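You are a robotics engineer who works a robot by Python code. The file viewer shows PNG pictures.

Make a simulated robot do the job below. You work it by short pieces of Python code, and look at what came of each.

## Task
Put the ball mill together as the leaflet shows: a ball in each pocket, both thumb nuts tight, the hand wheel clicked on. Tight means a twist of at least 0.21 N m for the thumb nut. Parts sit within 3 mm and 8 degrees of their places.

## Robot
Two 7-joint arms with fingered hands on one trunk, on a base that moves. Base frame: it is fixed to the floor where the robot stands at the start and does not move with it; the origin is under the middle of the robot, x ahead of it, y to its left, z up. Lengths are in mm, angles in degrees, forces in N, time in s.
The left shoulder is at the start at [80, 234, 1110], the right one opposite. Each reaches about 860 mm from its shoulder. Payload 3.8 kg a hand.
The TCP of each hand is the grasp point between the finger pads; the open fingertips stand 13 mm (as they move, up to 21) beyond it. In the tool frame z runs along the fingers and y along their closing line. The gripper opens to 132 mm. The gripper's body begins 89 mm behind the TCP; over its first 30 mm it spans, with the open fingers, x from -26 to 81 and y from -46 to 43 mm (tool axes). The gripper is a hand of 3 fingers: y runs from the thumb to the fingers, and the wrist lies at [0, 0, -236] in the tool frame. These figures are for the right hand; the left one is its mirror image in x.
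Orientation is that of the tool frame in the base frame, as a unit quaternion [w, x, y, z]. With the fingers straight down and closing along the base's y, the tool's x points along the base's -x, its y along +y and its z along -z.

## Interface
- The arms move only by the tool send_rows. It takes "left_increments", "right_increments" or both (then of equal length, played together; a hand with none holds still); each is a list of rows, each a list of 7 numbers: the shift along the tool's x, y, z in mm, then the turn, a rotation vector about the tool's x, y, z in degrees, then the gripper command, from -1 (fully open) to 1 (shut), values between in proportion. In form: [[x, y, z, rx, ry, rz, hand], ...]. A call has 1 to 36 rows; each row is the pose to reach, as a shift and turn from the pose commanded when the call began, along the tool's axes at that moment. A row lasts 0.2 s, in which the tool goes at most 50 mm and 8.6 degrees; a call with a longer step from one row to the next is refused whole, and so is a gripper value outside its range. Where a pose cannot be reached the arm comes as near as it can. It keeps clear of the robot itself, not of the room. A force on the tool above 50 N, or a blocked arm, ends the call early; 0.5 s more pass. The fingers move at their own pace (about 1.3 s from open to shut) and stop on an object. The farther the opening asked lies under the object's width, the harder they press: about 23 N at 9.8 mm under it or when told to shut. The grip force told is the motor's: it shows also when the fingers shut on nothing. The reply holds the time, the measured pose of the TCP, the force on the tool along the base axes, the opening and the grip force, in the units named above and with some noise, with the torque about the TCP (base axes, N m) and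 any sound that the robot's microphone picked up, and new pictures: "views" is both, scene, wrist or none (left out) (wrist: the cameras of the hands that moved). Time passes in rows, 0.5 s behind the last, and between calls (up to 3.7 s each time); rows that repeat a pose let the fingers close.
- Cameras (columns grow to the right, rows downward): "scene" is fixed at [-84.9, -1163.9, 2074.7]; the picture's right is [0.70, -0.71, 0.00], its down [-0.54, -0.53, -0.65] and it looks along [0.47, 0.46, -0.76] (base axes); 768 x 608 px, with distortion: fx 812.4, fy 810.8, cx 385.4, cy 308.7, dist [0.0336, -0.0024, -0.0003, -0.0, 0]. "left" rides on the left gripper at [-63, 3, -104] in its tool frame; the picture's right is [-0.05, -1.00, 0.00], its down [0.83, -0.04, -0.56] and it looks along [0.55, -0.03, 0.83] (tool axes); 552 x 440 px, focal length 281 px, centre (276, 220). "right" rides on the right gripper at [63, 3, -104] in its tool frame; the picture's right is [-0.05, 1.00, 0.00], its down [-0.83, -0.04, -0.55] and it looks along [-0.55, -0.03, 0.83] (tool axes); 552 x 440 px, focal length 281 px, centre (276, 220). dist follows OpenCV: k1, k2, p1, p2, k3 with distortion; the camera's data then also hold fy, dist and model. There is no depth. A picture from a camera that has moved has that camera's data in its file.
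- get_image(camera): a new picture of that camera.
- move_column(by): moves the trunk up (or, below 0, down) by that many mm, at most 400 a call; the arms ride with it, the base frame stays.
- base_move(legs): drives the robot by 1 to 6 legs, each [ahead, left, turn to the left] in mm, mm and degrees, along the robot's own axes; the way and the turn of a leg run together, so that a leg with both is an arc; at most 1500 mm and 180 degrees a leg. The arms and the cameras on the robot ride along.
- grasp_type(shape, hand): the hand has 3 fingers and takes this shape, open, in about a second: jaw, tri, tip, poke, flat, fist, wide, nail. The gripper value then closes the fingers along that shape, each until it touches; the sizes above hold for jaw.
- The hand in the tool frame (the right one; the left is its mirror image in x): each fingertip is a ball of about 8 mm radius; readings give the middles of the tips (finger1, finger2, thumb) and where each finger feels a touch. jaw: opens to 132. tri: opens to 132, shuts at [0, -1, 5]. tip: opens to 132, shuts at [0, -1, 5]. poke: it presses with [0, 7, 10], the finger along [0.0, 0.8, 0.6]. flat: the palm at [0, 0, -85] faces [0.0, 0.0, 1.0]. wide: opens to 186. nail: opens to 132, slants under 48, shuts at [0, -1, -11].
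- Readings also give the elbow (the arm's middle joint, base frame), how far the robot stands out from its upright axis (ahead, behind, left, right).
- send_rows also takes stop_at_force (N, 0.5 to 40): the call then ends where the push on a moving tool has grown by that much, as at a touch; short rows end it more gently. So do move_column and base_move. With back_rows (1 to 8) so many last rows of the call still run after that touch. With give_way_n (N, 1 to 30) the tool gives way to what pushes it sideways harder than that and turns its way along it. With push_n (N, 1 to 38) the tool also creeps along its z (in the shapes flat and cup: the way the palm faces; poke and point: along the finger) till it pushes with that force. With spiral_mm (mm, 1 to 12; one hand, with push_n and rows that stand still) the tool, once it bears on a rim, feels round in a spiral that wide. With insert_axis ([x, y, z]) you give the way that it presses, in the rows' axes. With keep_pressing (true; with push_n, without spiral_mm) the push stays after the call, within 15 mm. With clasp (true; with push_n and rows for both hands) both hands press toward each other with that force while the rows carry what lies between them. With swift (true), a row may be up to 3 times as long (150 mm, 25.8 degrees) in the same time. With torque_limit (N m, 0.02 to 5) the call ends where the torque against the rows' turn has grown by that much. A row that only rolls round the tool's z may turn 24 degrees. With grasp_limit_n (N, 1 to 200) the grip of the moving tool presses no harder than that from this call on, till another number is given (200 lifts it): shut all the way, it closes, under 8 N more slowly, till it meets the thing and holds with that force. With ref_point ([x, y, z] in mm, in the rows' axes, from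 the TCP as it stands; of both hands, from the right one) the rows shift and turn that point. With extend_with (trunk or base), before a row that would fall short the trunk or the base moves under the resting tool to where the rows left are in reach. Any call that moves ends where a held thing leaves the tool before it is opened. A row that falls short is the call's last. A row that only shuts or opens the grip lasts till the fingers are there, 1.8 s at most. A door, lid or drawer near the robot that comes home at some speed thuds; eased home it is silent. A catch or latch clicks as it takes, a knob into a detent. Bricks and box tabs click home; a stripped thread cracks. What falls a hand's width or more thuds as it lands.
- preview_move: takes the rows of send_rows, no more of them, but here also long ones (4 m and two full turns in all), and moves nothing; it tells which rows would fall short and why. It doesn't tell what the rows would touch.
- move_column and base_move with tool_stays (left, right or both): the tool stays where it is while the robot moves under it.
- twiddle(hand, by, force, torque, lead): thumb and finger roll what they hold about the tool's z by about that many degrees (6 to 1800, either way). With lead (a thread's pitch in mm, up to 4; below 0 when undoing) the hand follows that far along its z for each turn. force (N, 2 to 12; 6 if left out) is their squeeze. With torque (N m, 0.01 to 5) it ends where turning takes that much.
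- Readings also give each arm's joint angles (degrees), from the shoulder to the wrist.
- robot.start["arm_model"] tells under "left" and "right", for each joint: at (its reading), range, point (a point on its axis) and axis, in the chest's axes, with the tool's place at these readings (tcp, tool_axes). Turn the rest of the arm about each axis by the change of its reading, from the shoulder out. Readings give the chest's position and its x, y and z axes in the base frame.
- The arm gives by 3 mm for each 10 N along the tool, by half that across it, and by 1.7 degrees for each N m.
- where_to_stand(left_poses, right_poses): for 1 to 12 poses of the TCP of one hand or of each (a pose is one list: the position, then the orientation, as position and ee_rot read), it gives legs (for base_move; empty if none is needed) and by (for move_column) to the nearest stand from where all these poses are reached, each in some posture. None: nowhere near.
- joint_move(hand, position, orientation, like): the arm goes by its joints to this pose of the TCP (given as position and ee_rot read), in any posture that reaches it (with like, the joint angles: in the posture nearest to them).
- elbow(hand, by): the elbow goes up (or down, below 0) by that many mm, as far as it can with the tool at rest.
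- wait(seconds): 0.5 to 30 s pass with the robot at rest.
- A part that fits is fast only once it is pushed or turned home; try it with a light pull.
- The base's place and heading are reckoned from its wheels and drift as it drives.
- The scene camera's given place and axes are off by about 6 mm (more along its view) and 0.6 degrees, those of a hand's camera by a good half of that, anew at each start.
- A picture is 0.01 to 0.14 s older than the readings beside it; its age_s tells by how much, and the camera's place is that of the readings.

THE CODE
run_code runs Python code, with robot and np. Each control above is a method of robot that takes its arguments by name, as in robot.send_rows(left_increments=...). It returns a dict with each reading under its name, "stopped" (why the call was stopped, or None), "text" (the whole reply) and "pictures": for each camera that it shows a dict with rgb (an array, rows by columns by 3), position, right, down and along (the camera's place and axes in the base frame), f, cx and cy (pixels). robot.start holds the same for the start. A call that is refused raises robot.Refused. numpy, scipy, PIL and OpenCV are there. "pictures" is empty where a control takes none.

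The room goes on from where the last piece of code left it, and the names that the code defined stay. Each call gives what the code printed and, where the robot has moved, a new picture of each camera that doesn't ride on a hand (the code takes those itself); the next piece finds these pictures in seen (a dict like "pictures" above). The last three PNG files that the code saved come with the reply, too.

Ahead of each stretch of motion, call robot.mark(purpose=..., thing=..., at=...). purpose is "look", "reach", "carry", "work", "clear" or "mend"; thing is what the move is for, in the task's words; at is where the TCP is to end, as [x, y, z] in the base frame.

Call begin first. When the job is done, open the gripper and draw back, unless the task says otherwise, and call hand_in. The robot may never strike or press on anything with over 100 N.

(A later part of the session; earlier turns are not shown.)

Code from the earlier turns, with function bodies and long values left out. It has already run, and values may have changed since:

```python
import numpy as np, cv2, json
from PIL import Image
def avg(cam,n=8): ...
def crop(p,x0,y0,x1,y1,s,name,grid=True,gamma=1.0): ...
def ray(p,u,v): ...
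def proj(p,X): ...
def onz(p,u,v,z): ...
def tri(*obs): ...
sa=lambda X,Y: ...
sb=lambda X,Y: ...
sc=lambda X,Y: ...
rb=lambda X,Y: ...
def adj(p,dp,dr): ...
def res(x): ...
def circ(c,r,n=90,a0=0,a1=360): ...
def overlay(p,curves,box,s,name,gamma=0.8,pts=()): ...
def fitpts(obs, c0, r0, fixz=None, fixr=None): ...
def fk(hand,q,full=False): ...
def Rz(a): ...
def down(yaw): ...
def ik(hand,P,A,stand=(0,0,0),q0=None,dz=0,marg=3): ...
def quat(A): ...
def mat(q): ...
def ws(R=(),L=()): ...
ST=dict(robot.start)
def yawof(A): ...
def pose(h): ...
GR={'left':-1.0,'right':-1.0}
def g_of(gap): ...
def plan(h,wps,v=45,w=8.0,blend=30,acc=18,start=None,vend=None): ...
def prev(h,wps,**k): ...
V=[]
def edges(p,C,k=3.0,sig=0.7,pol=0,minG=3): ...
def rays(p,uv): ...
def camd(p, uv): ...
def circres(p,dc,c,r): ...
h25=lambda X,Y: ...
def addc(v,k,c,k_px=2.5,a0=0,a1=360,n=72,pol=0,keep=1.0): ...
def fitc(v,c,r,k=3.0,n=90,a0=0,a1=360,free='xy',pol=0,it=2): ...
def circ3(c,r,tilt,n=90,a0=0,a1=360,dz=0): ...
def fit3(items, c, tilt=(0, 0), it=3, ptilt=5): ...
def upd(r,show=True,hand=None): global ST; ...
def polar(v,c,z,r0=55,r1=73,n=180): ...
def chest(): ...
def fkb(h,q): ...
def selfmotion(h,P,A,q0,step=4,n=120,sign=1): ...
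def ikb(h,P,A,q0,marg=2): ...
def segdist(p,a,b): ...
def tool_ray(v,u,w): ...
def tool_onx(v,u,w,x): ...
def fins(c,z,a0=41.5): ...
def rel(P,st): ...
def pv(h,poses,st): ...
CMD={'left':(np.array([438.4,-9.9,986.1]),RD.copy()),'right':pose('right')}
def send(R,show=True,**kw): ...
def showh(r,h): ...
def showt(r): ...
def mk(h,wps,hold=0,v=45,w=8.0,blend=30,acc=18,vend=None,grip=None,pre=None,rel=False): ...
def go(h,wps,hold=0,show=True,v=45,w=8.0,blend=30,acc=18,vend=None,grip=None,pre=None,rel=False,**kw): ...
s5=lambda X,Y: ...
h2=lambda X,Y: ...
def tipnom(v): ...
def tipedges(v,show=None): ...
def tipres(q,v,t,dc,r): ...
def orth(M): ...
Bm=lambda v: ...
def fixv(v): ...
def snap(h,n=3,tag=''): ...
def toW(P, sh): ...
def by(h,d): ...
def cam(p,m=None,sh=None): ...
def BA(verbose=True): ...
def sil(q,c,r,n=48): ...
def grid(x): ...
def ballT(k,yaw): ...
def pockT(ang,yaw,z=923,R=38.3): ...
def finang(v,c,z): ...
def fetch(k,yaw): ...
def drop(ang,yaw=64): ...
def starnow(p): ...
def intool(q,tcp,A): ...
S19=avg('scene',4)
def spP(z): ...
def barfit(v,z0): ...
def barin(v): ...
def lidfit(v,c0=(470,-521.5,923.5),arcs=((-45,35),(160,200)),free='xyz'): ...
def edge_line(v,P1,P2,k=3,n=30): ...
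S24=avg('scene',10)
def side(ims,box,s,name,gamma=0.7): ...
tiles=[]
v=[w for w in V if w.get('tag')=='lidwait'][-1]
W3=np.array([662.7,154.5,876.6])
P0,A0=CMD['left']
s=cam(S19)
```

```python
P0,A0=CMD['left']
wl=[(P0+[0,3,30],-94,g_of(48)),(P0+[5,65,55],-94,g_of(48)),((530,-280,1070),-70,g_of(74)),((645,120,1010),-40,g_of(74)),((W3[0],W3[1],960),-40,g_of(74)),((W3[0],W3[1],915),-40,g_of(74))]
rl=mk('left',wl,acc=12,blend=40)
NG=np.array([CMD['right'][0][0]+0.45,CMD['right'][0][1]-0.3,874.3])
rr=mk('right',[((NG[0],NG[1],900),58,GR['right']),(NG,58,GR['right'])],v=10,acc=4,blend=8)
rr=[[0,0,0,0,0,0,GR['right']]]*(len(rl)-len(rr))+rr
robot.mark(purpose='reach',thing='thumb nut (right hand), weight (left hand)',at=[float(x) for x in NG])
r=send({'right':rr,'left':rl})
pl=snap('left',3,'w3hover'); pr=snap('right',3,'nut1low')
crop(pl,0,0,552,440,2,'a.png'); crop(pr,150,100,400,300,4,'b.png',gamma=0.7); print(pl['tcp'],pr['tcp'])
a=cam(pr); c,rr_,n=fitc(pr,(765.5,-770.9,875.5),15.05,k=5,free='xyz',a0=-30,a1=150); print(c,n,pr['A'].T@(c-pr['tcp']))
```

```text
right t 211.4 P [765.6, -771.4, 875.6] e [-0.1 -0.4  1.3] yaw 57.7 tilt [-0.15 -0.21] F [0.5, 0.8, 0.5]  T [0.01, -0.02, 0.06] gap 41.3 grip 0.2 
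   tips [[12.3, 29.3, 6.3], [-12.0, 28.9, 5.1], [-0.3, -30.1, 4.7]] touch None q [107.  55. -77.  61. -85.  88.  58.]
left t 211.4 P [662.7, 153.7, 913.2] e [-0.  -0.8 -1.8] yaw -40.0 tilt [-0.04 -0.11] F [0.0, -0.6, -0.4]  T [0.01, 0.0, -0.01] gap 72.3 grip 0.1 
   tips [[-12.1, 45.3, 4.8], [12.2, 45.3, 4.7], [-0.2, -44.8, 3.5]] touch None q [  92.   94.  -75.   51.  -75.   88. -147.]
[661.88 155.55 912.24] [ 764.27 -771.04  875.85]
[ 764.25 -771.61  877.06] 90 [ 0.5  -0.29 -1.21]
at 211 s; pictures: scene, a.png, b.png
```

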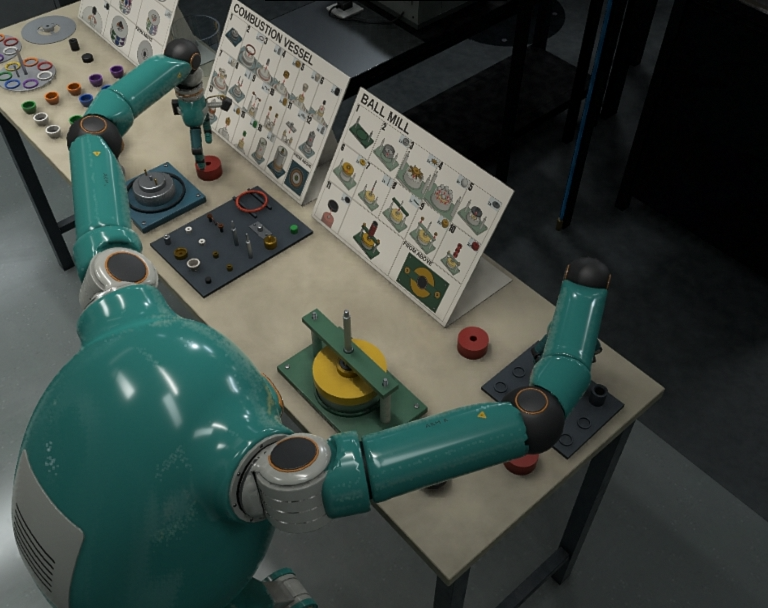

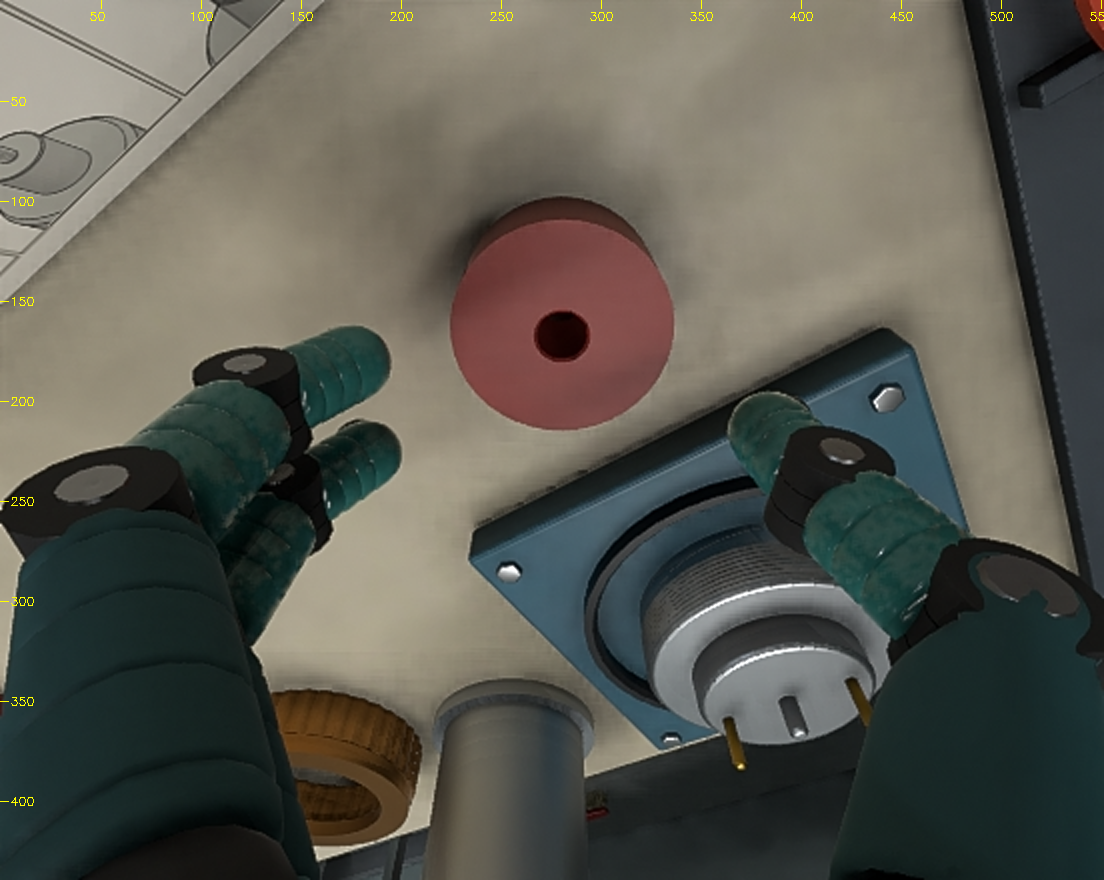

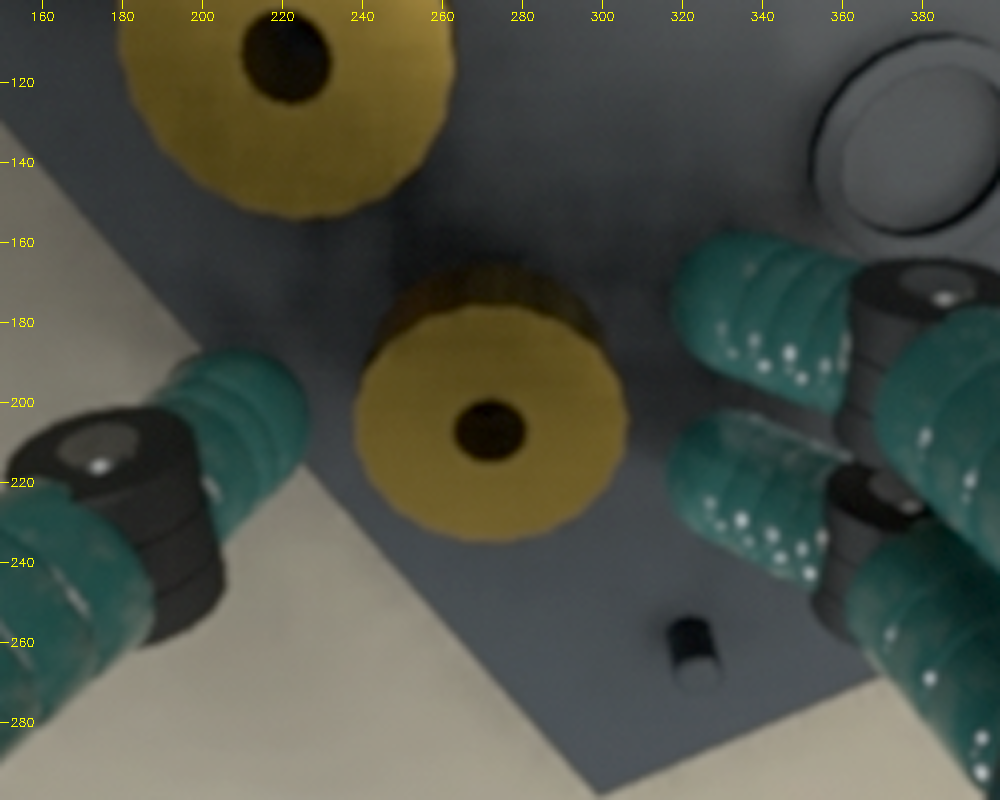

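```python
r=send({'right':[[0,0,0,0,0,0,1.0],[0,0,0,0,0,0,1.0]]})
pr=snap('right',3,'nut1grip'); crop(pr,150,100,400,300,4,'b.png',gamma=0.7)
def nutin(v,z=-1.2,R=15.05):
    c,rr_,n=fitc(v,v['tcp']+v['A']@[0,0,z],R,k=5,free='xyz'); return (v['A'].T@(c-v['tcp'])).round(2),n
print(nutin(pr))
print([j['range'] for j in robot.start['arm_model']['right']['joints']] if 'joints' in robot.start['arm_model']['right'] else robot.start['arm_model']['right'])
```

```text
right t 212.9 P [765.4, -771.4, 875.8] e [-0.3 -0.4  1.5] yaw 57.7 tilt [-0.15 -0.21] F [0.0, -0.3, 1.3] [-0.19, 0.26, 0.15] T [0.01, 0.01, 0.0] gap 21.9 grip 10.2 
   tips [[11.7, 14.7, 5.4], [-11.6, 16.3, 4.6], [0.0, -23.1, 4.0]] touch [[9.4, 9.5, 5.1], [-8.8, 10.2, 5.0], [0.2, -16.2, 3.5]] q [107.  55. -77.  61. -85.  88.  58.]
(array([ 0.48, -1.86, -1.49]), 90)
{'at': [65.62, 146.68, -29.58, 116.2, -40.53, 91.17, 101.08], 'range': [[-66.0, 170.0], [-23.0, 147.0], [-147.0, 147.0], [2.0, 144.0], [-164.0, 164.0], [-115.0, 115.0], [-172.0, 172.0]], 'point': [[20.0, -173.9, 0.0], [38.6, -239.4, 11.4], [-17.4, -303.2, 57.8], [-127.3, -455.4, 186.5], [-48.8, -456.2, 248.0], [131.2, -417.7, 332.2], [153.4, -417.6, 281.9]], 'axis': [[0.0, -0.9553, 0.2955], [-0.4128, -0.2692, -0.8702], [-0.5792, -0.6597, 0.4788], [-0.4076, 0.7431, 0.5307], [0.8892, 0.1906, 0.416], [-0.1746, 0.9817, -0.0765], [0.4047, 0.0008, -0.9144]], 'slides': [False, False, False, False, False, False, False], 'tcp': [226.8, -417.5, 116.0], 'tool_axes': [[-0.9144, 0.0015, -0.4047], [0.0011, 1.0, 0.0013], [0.4047, 0.0008, -0.9144]]}
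at 213 s; pictures: scene, b.png
```

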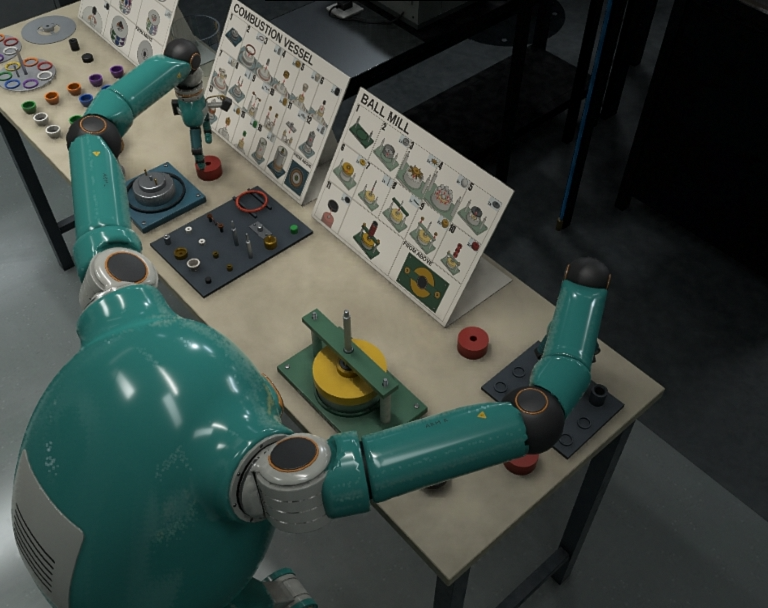

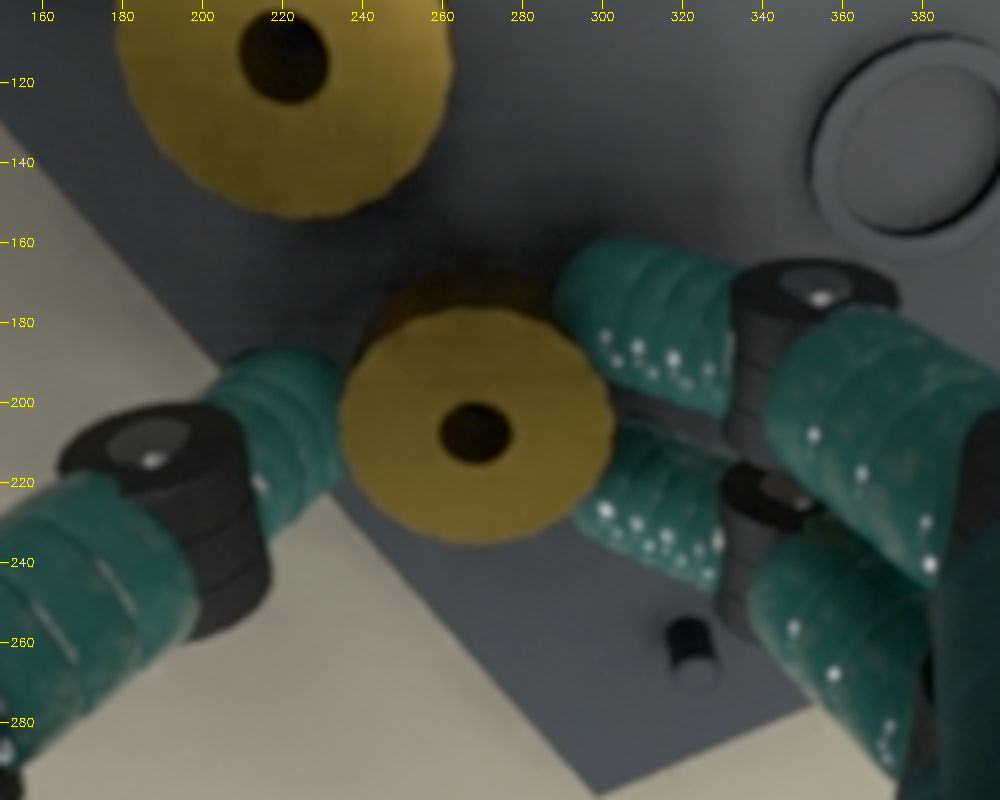

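```python
P0,A0=CMD['right']
SL=np.array([477.5,-426.0,984.5]); SR=np.array([463.3,-615.8,984.5])
def over(S,yaw,z,off=(0.5,-1.9)):
    o=down(yaw)@np.array([off[0],off[1],0]); return np.array([S[0]-o[0],S[1]-o[1],z])
for yw in (80,100):
    wr=[(P0+[0,0,45],58,1.0),((730,-700,1010),62,1.0),((600,-450,1065),yw-10,1.0),(over(SL,yw,1065),yw,1.0),(over(SL,yw,1048),yw,1.0)]
    prev('right',wr+[(over(SL,yw,985),yw,1.0),(over(SL,yw,985),yw-50,1.0)])
    q=np.array(ST['right_joint angles'])
    for P,y_,g in wr+[(over(SL,yw,990),yw,1),(over(SR,yw,990),yw,1)]:
        e,q=ikb('right',P,down(y_),q); print('  ',np.round(P),round(e,1),q.round())
```

```text
24 rows: every row is in reach
right fingertips at the last pose, as now bent (base frame): [[458.0, -418.0, 980.0], [478.0, -406.0, 980.0], [487.0, -445.0, 981.0]]
   [ 766. -771.  919.] 0.0 [111.  56. -76.  60. -84.  92.  57.]
   [ 730 -700 1010] 0.0 [120.  56. -73.  70. -80. 101.  66.]
   [ 600 -450 1065] 0.0 [133.  34. -70.  81. -70. 101.  96.]
   [ 476. -425. 1065.] 0.0 [136.  33. -66. 102. -63.  97. 109.]
   [ 476. -425. 1048.] 0.0 [135.  33. -67. 104. -65.  96. 110.]
   [ 476. -425.  990.] 0.0 [130.  32. -71. 109. -71.  91. 112.]
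   [ 462. -615.  990.] 0.0 [121.  68. -66. 134. -66.  92. 101.]
24 rows: every row is in reach
right fingertips at the last pose, as now bent (base frame): [[456.0, -426.0, 980.0], [471.0, -407.0, 980.0], [493.0, -441.0, 981.0]]
   [ 766. -771.  919.] 0.0 [111.  56. -76.  60. -84.  92.  57.]
   [ 730 -700 1010] 0.0 [120.  56. -73.  70. -80. 101.  66.]
   [ 600 -450 1065] 0.0 [132.  33. -69.  81. -71. 103.  77.]
   [ 476. -426. 1065.] 0.0 [135.  33. -64. 102. -64.  99.  90.]
   [ 476. -426. 1048.] 0.0 [133.  33. -65. 104. -66.  97.  91.]
   [ 476. -426.  990.] 0.0 [128.  32. -69. 109. -72.  92.  93.]
   [ 461. -616.  990.] 0.0 [119.  68. -63. 134. -66.  94.  81.]
at 213 s; pictures: scene
```

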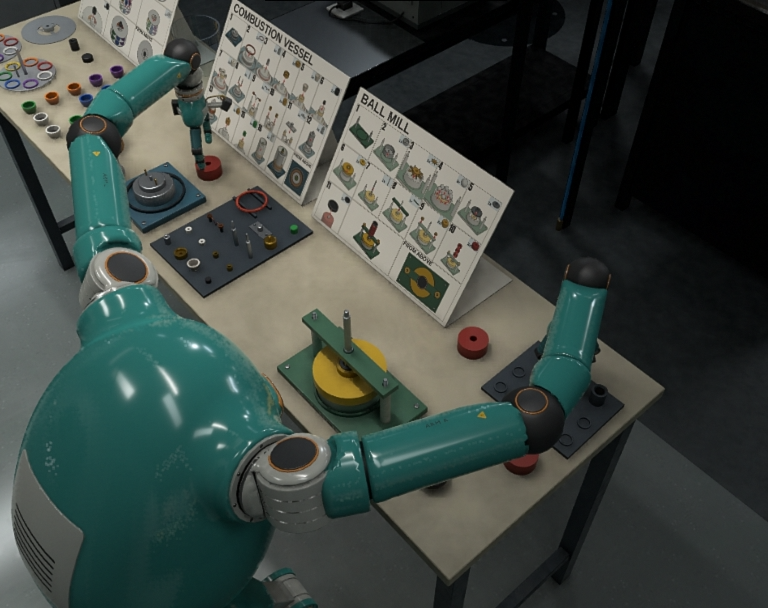

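```python
yw=75
wr=[(P0+[0,0,50],58,1.0),((730,-700,1010),62,1.0),((600,-445,1065),70,1.0),(over(SL,yw,1068),yw,1.0),(over(SL,yw,1046),yw,1.0)]
robot.mark(purpose='carry',thing='thumb nut',at=[float(x) for x in over(SL,yw,1005)])
r=go('right',wr,acc=9,blend=45,v=42)
pr=snap('right',3,'nut1over'); crop(pr,0,0,552,440,2,'a.png',gamma=0.8); print(nutin(pr),pr['tcp'])
S25=avg('scene',4); crop(S25,280,260,370,350,10,'b.png',gamma=0.8)
```

```text
right t 217.2 P [477.0, -423.0, 1047.0] e [1.2 2.  1. ] yaw 74.8 tilt [-0.39 -0.44] F [0.5, -0.1, -0.8]  T [-0.03, -0.01, 0.01] gap 21.6 grip 11.8 
   tips [[11.7, 14.7, 5.4], [-11.7, 15.5, 5.1], [0.0, -23.1, 4.0]] touch [[8.8, 9.4, 4.5], [-8.5, 9.2, 3.8], [-0.4, -16.4, 4.5]] q [133.  32. -66. 103. -66.  97. 115.]
(array([ 0.13, -1.66, -1.68]), 79) [ 476.8  -422.96 1047.33]
at 217 s; pictures: scene, a.png, b.png
```

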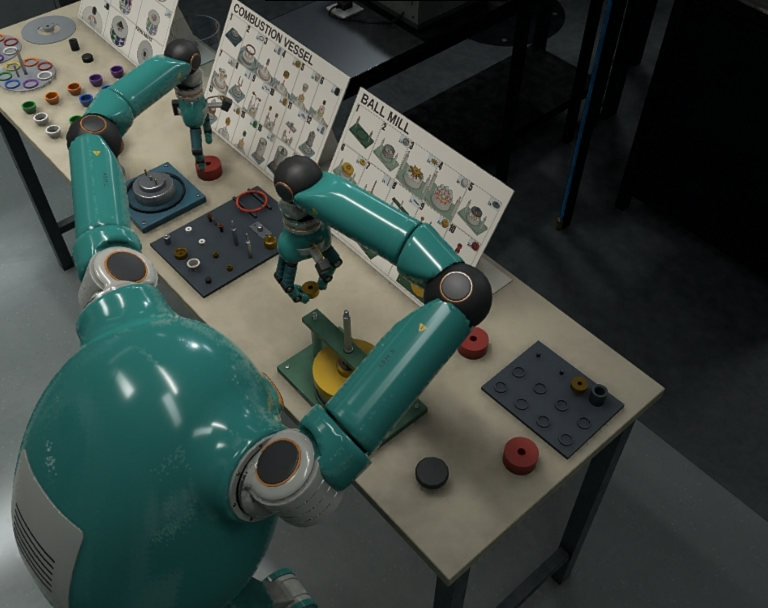

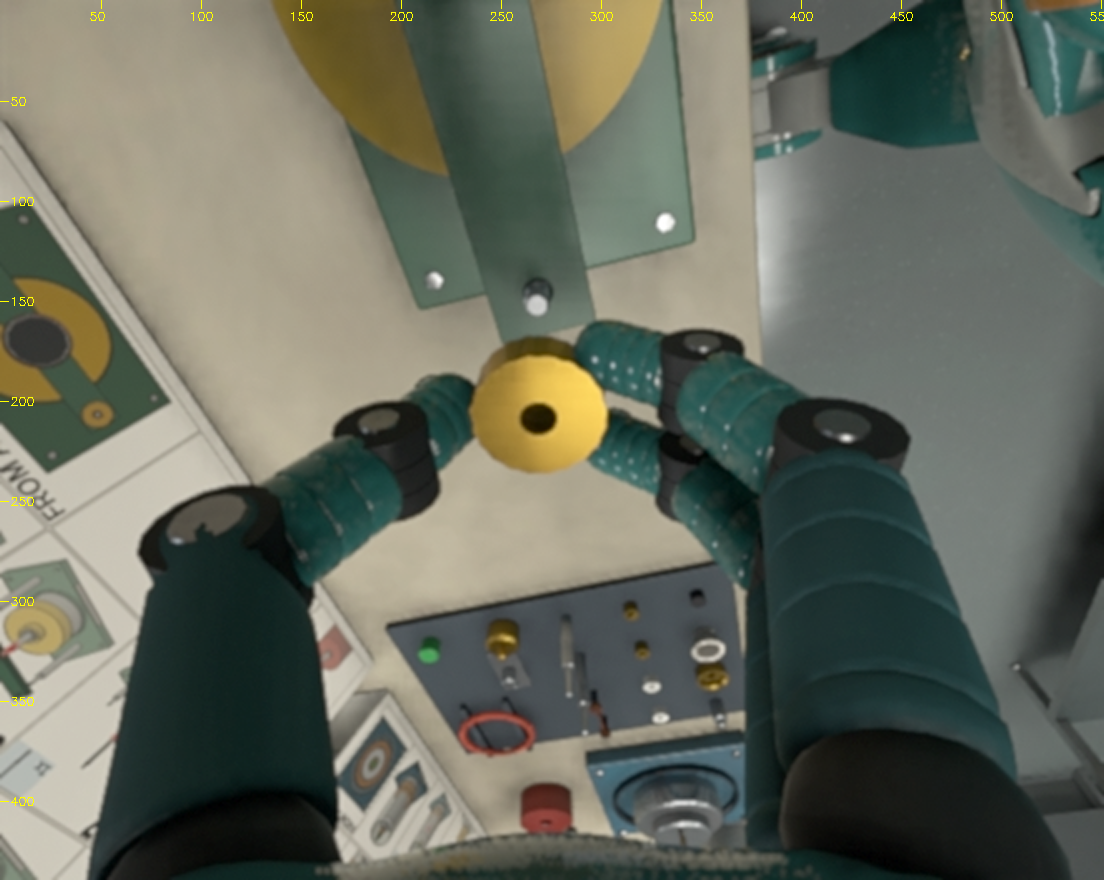

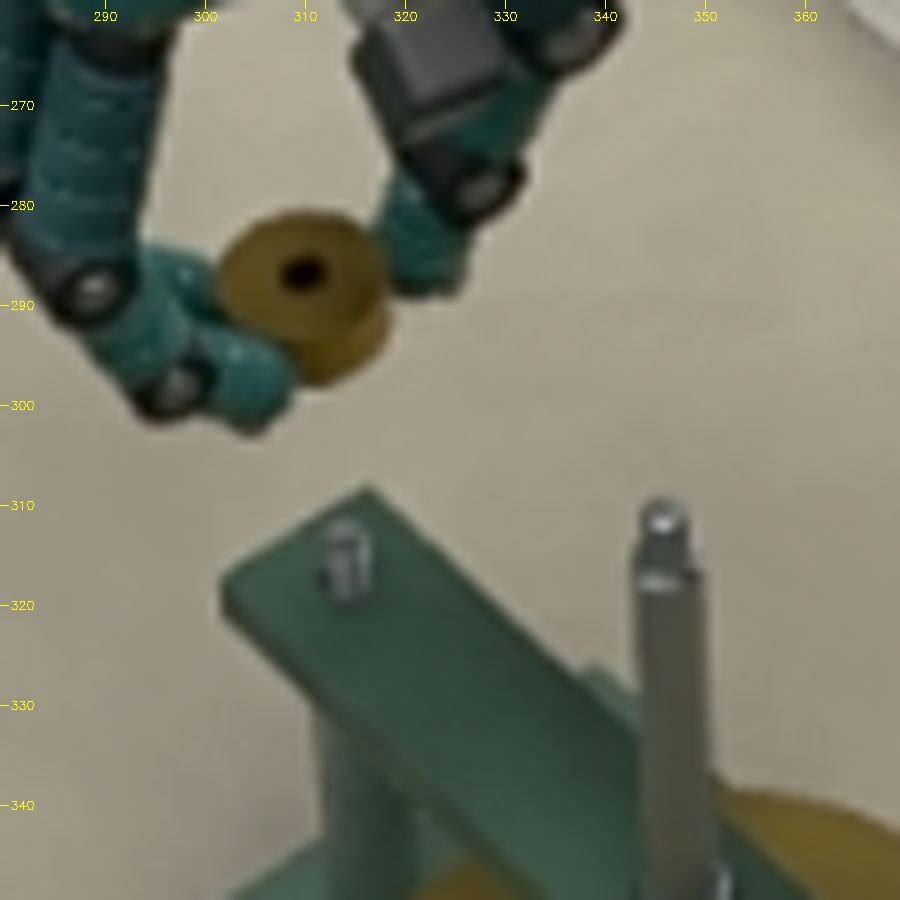

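```python
a=cam(pr); A=pr['A']
y,f=fit3([(pr,64.7,0,10,65,3),(pr,64.7,0,110,170,3)],np.array([470,-520,923.]),ptilt=0.01); print('lid',y,f)
for z in (969,971,973):
    W=[]
    for nm,p1,p2 in (('bar+x',(203,10),(244,150)),('bar-x',(266,10),(296,150))):
        E=edge_line(pr,onz(a,*p1,z),onz(a,*p2,z)); T=(E-[477,-425,0])@down(-94.1); pf=np.polyfit(T[:,0],T[:,1],1); W.append(pf)
    print(z,'width',W[0][1]-W[1][1],W)
crop(pr,240,125,300,245,9,'a.png',gamma=0.8)
for z in (983,985,987):
    X=onz(a,268.4,151.6,z); print(z,X,A.T@(X-pr['tcp']))
s=cam(S25)
nt=pr['tcp']+A@[0.3,-1.7,-1.5]; print('nut',nt,'scene nut',onz(s,309.9,286.8,nt[2]),'stud',onz(s,313.7,313.0,984.5))
```

```text
lid [ 470.93 -520.69  922.3     0.      0.  ] 0.9823008849557522
969 width 34.79164937885635 [array([ 0.01, 18.89]), array([  0.01, -15.9 ])]
971 width 34.4184769121089 [array([ 0.01, 18.53]), array([  0.01, -15.89])]
973 width 34.045304445361516 [array([ 0.01, 18.16]), array([  0.01, -15.88])]
983 [ 478.43 -426.56  983.  ] [ 2.58 -2.87 64.34]
985 [ 478.18 -427.22  985.  ] [ 3.3  -2.79 62.34]
987 [ 477.94 -427.89  987.  ] [ 4.03 -2.72 60.35]
nut [ 478.38 -423.68 1048.82] scene nut [ 478.55 -417.02 1048.82] stud [ 477.44 -421.52  984.5 ]
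at 217 s; pictures: a.png
```

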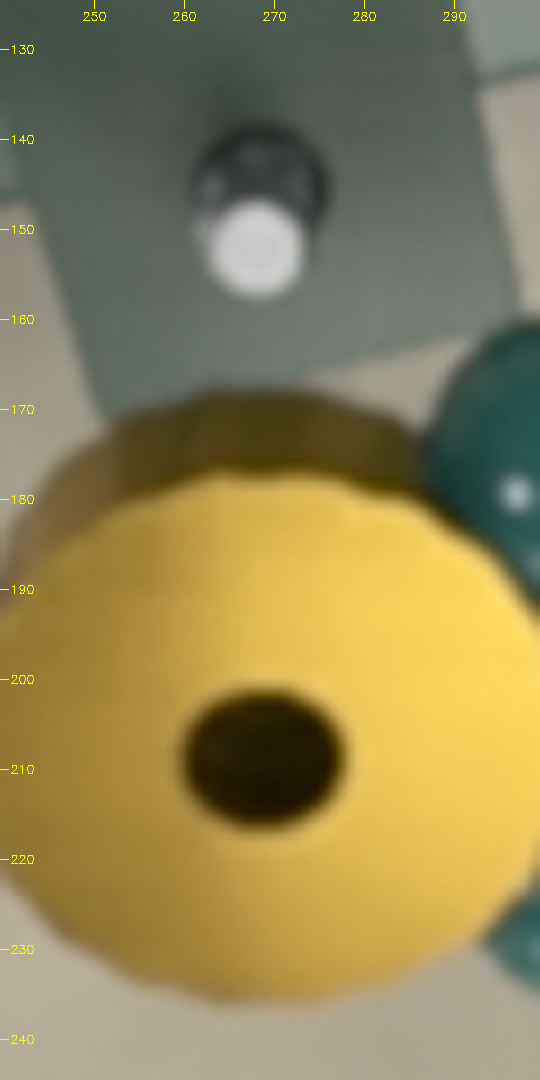

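```python
P=by('right',[0,-3.0,0])
r=go('right',[((P[0],P[1],1030),yw,1.0),((P[0],P[1],1008),yw,1.0)],v=14,acc=6,blend=8,vend=8,show=False)
r=go('right',[((P[0],P[1],982),yw,1.0)],v=2.5,acc=2,stop_at_force=2.5)
pr=snap('right',3,'nut1on'); crop(pr,150,60,400,300,4,'a.png',gamma=0.8); print(nutin(pr),pr['tcp'])
S26=avg('scene',4); crop(S26,285,285,345,345,14,'b.png',gamma=0.7)
```

```text
right t 220.5 P [476.6, -426.6, 995.2] e [0. 0. 0.] yaw 74.9 tilt [-0.45 -0.35] F [0.4, 0.1, 0.8]  T [0.03, 0.01, -0.02] gap 22.4 grip 12.3 
   tips [[11.5, 13.7, 5.6], [-11.7, 15.5, 5.1], [0.0, -23.1, 4.0]] touch [[9.0, 9.0, 5.3], [-9.1, 9.8, 4.8], [-1.4, -15.9, 3.4]] q [129.  32. -69. 108. -71.  93. 117.]
   TEXT: ["stopped in row 7 (right hand): the force on the tool changed by as much as was asked; the commanded pose now lies on the row's line, as far along as the tool got"]
(array([-0.51, -1.88, -1.39]), 86) [ 475.45 -426.54  995.71]
at 220 s; pictures: scene, a.png, b.png
```

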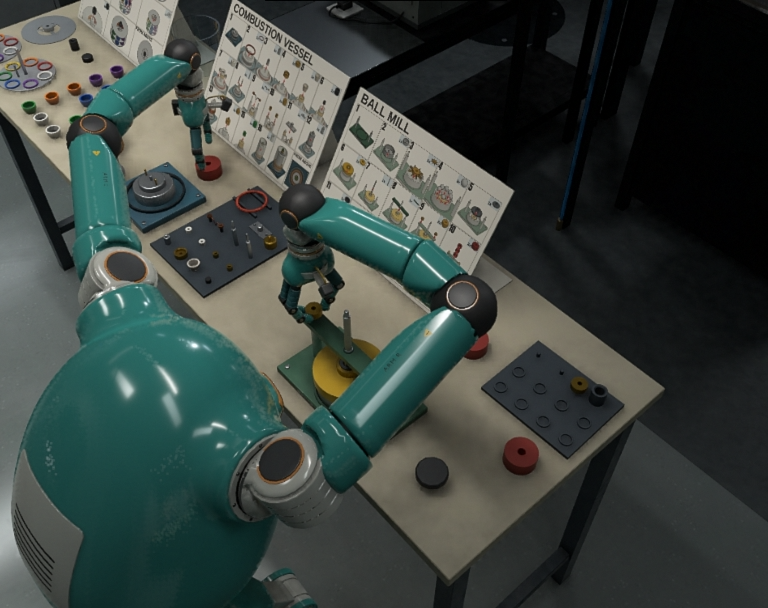

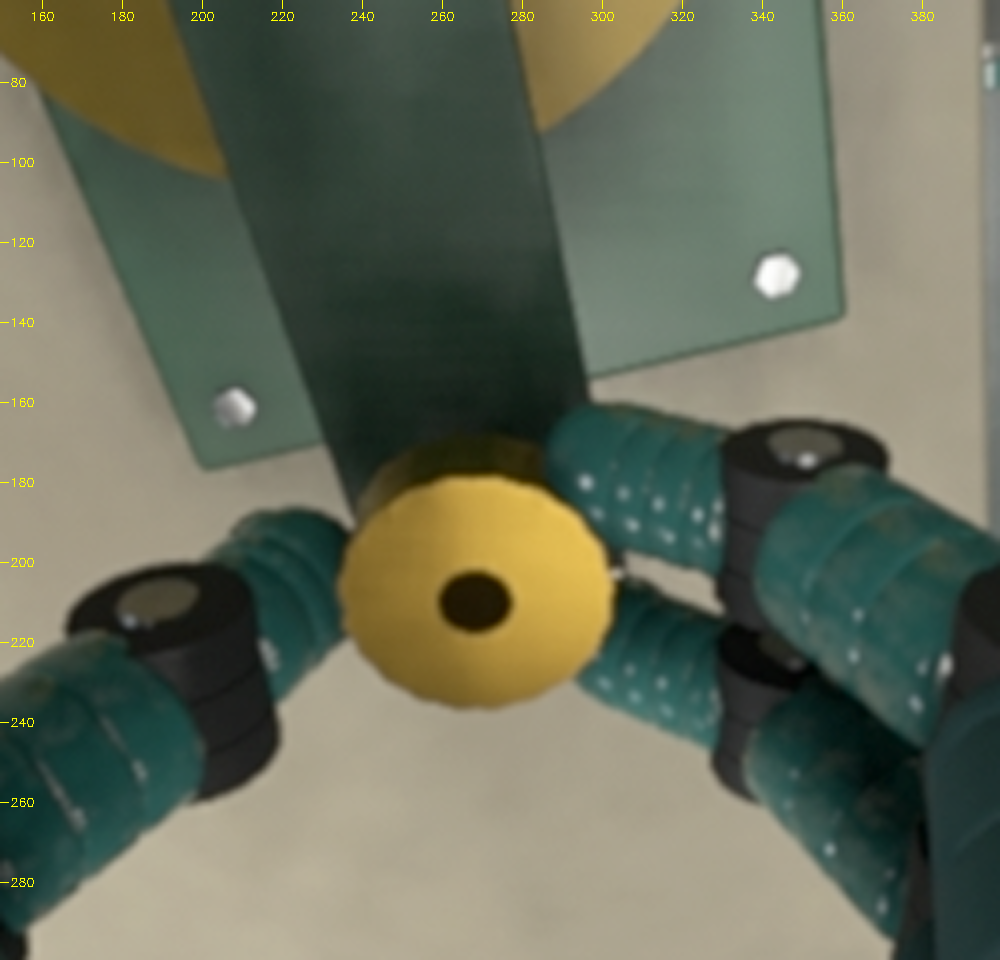

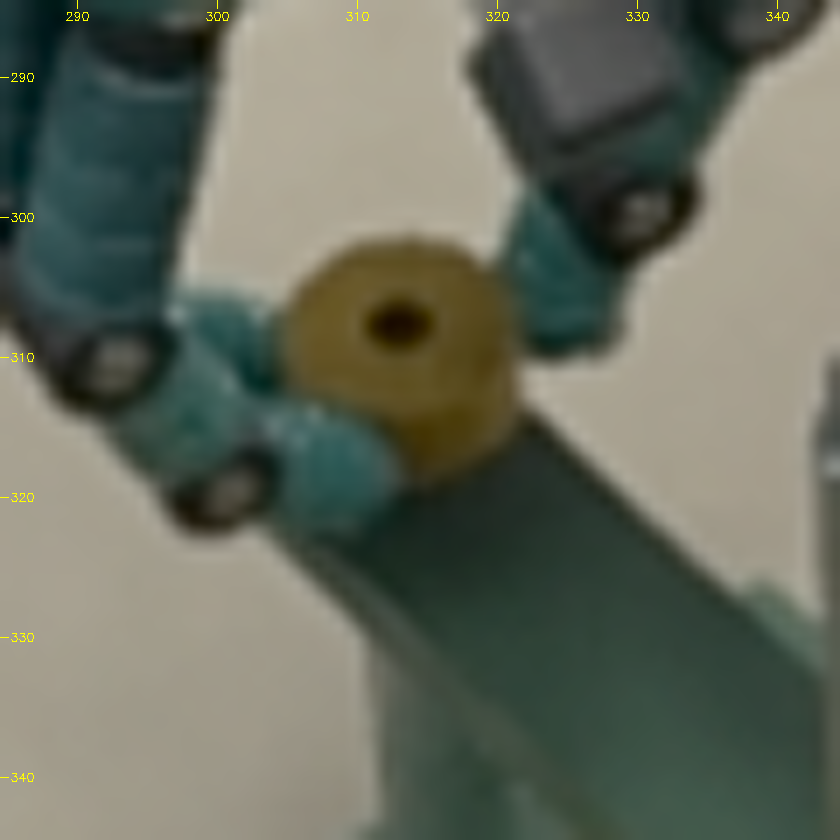

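```python
po=[w for w in V if w.get('tag')=='nut1over'][-1]
def blob(v,u0,v0,r=7,sign=1):
    g=v['rgb'].astype(float).min(2) if sign>0 else v['rgb'].astype(float).mean(2)
    x0,y0=int(round(u0)),int(round(v0)); w=g[y0-r:y0+r+1,x0-r:x0+r+1]*sign
    bg=np.median(np.r_[w[0],w[-1],w[:,0],w[:,-1]]); w=np.clip((w-bg)/(w.max()-bg),0,1); w=np.clip((w-0.25)/0.25,0,1)
    Y,X=np.mgrid[-r:r+1,-r:r+1]; return x0+(w*X).sum()/w.sum()+0.5,y0+(w*Y).sum()/w.sum()+0.5
a0=cam(po); a=cam(pr)
B0=np.array([onz(a0,*blob(po,217,140),868),onz(a0,*blob(po,332.5,111),868)])
B1=np.array([onz(a,*blob(pr,208,161,8),868),onz(a,*blob(pr,344,128,9),868)])
print(B0,B1,np.linalg.norm(B0[0]-B0[1]),np.linalg.norm(B1[0]-B1[1]),(B1-B0).mean(0))
st=onz(a0,*blob(po,268,152),984)+(B1-B0).mean(0); print('stud',st)
c,R_,n=fitc(pr,pr['tcp']+pr['A']@[-0.5,-1.9,-1.4],15.05,free='xyz'); print('nut top',c)
c2,R_,n=fitc(pr,c-[0,0,12],15.05,free='xyz',a0=215,a1=290); print('nut bottom free',c2,n)
for h in (11,12,13,14,15): print(h,fitc(pr,c-[0,0,h],15.05,free='xy',a0=215,a1=290)[0]-c)
s=cam(S26); print('scene nut',onz(s,313.0,307.7,c[2]),'stud',onz(s,313.7,313.0,984))
```

```text
[[ 537.37 -416.33  868.  ]
 [ 419.68 -406.79  868.  ]] [[ 536.38 -416.99  868.  ]
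 [ 418.91 -407.58  868.  ]] 118.08504479690629 117.84949379677823 [-0.88 -0.72  0.  ]
stud [ 477.68 -426.78  984.  ]
nut top [ 477.42 -426.55  997.1 ]
nut bottom free [ 475.2  -432.26 1000.6 ] 73
11 [ -0.02  -0.17 -11.  ]
12 [  0.1    0.24 -12.  ]
13 [  0.16   0.68 -13.  ]
14 [  0.24   1.1  -14.  ]
15 [  0.37   1.49 -15.  ]
scene nut [ 478.15 -420.15  997.1 ] stud [ 477.7  -421.18  984.  ]
at 220 s; pictures: none, as the robot has not moved
```

```python
robot.mark(purpose='work',thing='thumb nut',at=[476.6,-426.6,982])
r=robot.twiddle(hand='right',by=360,force=6,torque=0.25,lead=1.5); upd(r,hand='right'); CMD['right']=pose('right')
pr=snap('right',3,'nut1t1'); crop(pr,150,60,400,300,4,'a.png',gamma=0.8); print(nutin(pr),pr['tcp'])
S27=avg('scene',4); crop(S27,285,285,345,345,14,'b.png',gamma=0.7)
```

```text
right t 247.2 P [479.1, -426.1, 994.9] yaw 75.4 tilt [-0.43 -0.19] F [-0.4, 1.0, 0.5] [0.14, -0.12, 0.11] T [-0.01, 0.03, 0.03] gap 31.7 grip 0.0 
   tips [[11.6, 24.5, 5.2], [-11.3, 24.4, 5.3], [-0.3, -24.8, 4.1]] touch None q [128.  32. -69. 108. -72.  93. 116.]
   TEXT: ['fingers rolled: 360.0', 'strokes: 3']
(array([-0.38,  0.47, -1.47]), 80) [ 478.58 -426.54  992.92]
at 247 s; pictures: scene, a.png, b.png
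```

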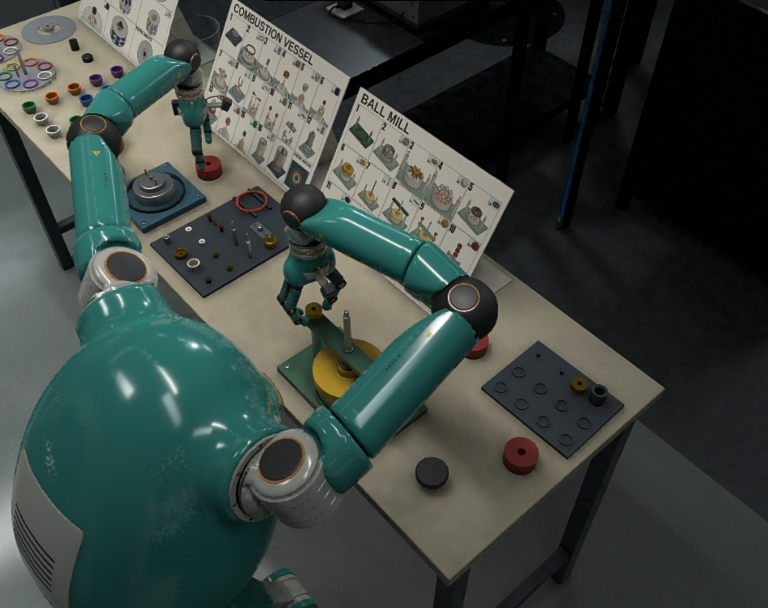

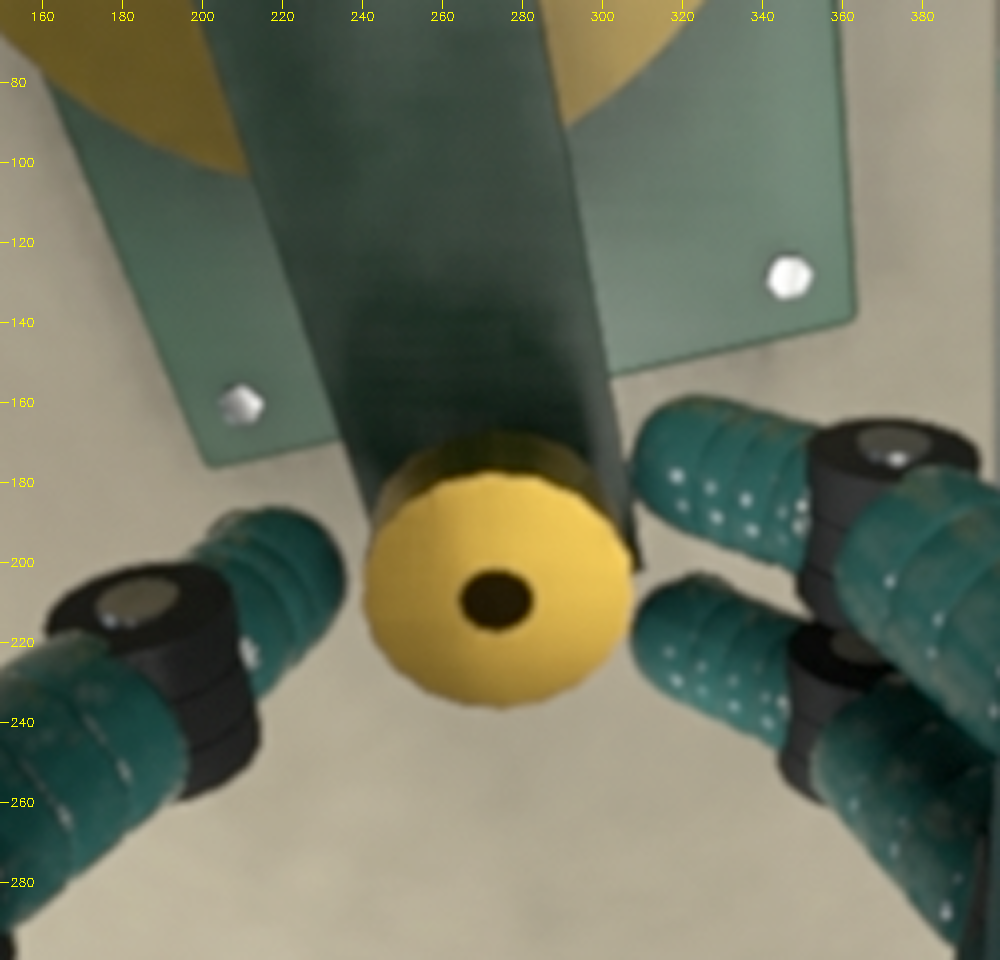

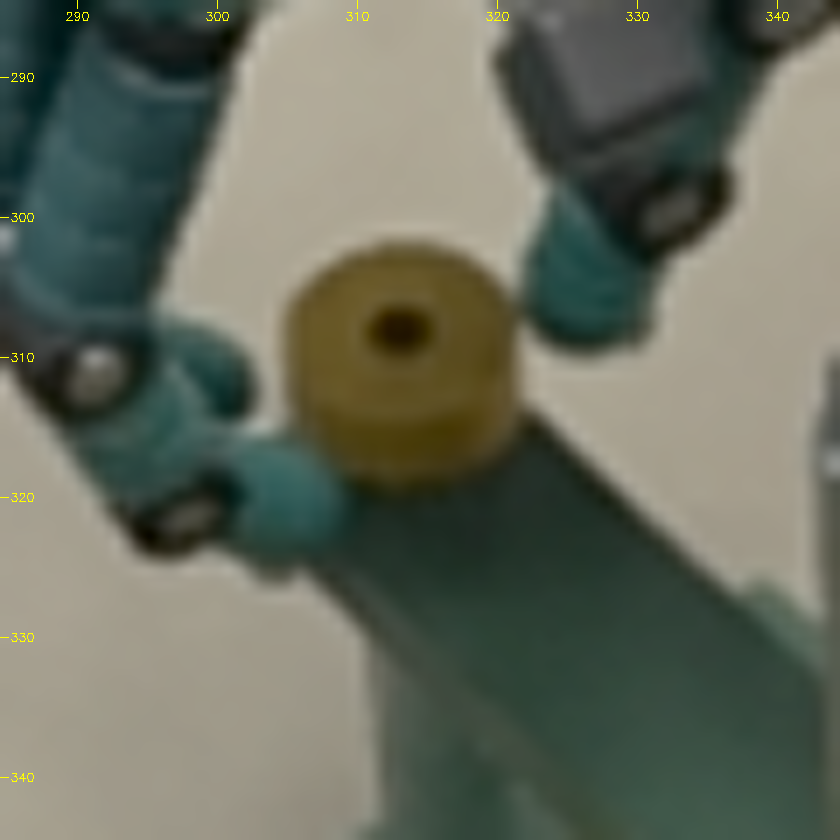

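```python
def nuth(v,R=15.05):
    a=cam(v); c,R_,n=fitc(v,v['tcp']+v['A']@[0,0,-1.4],R,k=5,free='xyz'); c,R_,n=fitc(v,c,R,free='xyz')
    return c,n
S27=avg('scene',10)
def dark(v,u0,v0,r=4): return np.array(blob(v,u0,v0,r,-1))
print(dark(S26,312.5,307.3),dark(S27,312.6,307.7))
pn=[w for w in V if w.get('tag')=='nut1on'][-1]
for v in (pn,pr):
    a=cam(v); c,n=nuth(v)
    bl=[blob(v,*(proj(a,X)-0.5),8) for X in B1]
    B=np.array([onz(a,*p,868) for p in bl]); 
    y,f=fit3([(v,64.7,0,20,65,3),(v,64.7,0,110,160,3)],np.array([470,-520,923.]),ptilt=0.01)
    print(c,n,B.mean(0),np.linalg.norm(B[0]-B[1]),y[:3],c-y[:3])
print(r['text'])
```

```text
[313.56 308.16] [313.65 308.77]
[ 477.41 -426.53  997.08] 84 [ 477.63 -412.28  868.  ] 117.82928217341811 [ 470.04 -521.29  922.23] [ 7.37 94.76 74.85]
[ 478.23 -426.04  994.37] 80 [ 478.16 -412.27  868.  ] 117.23857423177232 [ 470.75 -521.07  921.36] [ 7.48 95.03 73.01]
time: 247.2
left_position: [662.5, 153.6, 913.1]
left_ee_rot: [0.0, 0.342, 0.94, -0.001]
left_wrist_force: [-1.1, -0.8, 0.3]
left_mean force: [-0.09, 0.07, -0.1]
left_ft_torque: [-0.02, 0.0, -0.02]
left_finger_gap: 72.3
left_grasp_force: 0.0
left_shape: jaw
left_fingertips: [[-12.1, 45.3, 4.8], [12.2, 45.3, 4.7], [-0.2, -44.8, 3.5]]
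left_joint angles: [91.8, 94.2, -75.1, 51.1, -75.1, 88.1, -146.9]
left_elbow: [385.7, 39.0, 1154.1]
right_position: [479.1, -426.1, 994.9]
right_ee_rot: [-0.004, -0.611, 0.791, 0.001]
right_wrist_force: [-0.4, 1.0, 0.5]
right_mean force: [0.14, -0.12, 0.11]
right_ft_torque: [-0.01, 0.03, 0.03]
right_finger_gap: 31.7
right_grasp_force: 0.0
right_shape: tip
right_fingertips: [[11.6, 24.5, 5.2], [-11.3, 24.4, 5.3], [-0.3, -24.8, 4.1]]
right_joint angles: [127.6, 31.6, -68.7, 107.7, -71.9, 93.4, 116.5]
right_elbow: [512.0, -720.0, 1207.9]
trunk travel left (down, up): [-399.0, 83.0]
robot x, y, heading: [142.5, -473.1, -3.9]
stands out: [559.0, 280.0, 730.0, 307.0]
chest position: [172.9, -474.8, 1099.2]
chest axes: [[0.9113, -0.0615, -0.4071], [0.0674, 0.9977, 0.0], [0.4061, -0.0274, 0.9134]]
fingers rolled: 360.0
strokes: 3
at 247 s; pictures: none, as the robot has not moved
```

```python
GR['right']=g_of(32)
r=send({'right':[[0,0,-0.5,0,0,0,GR['right']]]},grasp_limit_n=200)
r=robot.twiddle(hand='right',by=1080,force=6,torque=0.28,lead=1.5); upd(r,hand='right'); CMD['right']=pose('right')
pr=snap('right',3,'nut1t2'); crop(pr,150,60,400,300,4,'a.png',gamma=0.8); print(nutin(pr),pr['tcp'])
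S28=avg('scene',8); crop(S28,285,285,345,345,14,'b.png',gamma=0.7); print(dark(S28,312.7,309))
```

```text
right t 247.6 P [477.8, -426.5, 995.4] e [-1.3 -0.4  0. ] yaw 75.4 tilt [-0.43 -0.19] F [0.5, -1.5, 0.5]  T [-0.01, 0.04, -0.02] gap 31.7 grip 0.1 
   tips [[11.6, 24.5, 5.2], [-11.3, 24.4, 5.3], [-0.3, -24.8, 4.1]] touch None q [128.  32. -69. 108. -72.  94. 117.]
right t 315.5 P [479.3, -426.5, 990.9] yaw 78.5 tilt [-0.87 -0.56] F [0.3, -0.2, 1.0] [0.05, -0.19, 0.16] T [0.0, 0.0, -0.02] gap 29.9 grip 0.2 
   tips [[12.0, 23.7, 6.0], [-11.6, 23.9, 6.0], [-0.4, -24.3, 3.1]] touch None q [124.  30. -65. 107. -74.  97. 114.]
   TEXT: ['fingers rolled: 1080.0', 'strokes: 7']
(array([-0.51,  0.94, -0.83]), 82) [ 479.77 -427.98  991.04]
[313.81 310.12]
at 316 s; pictures: scene, a.png, b.png
```

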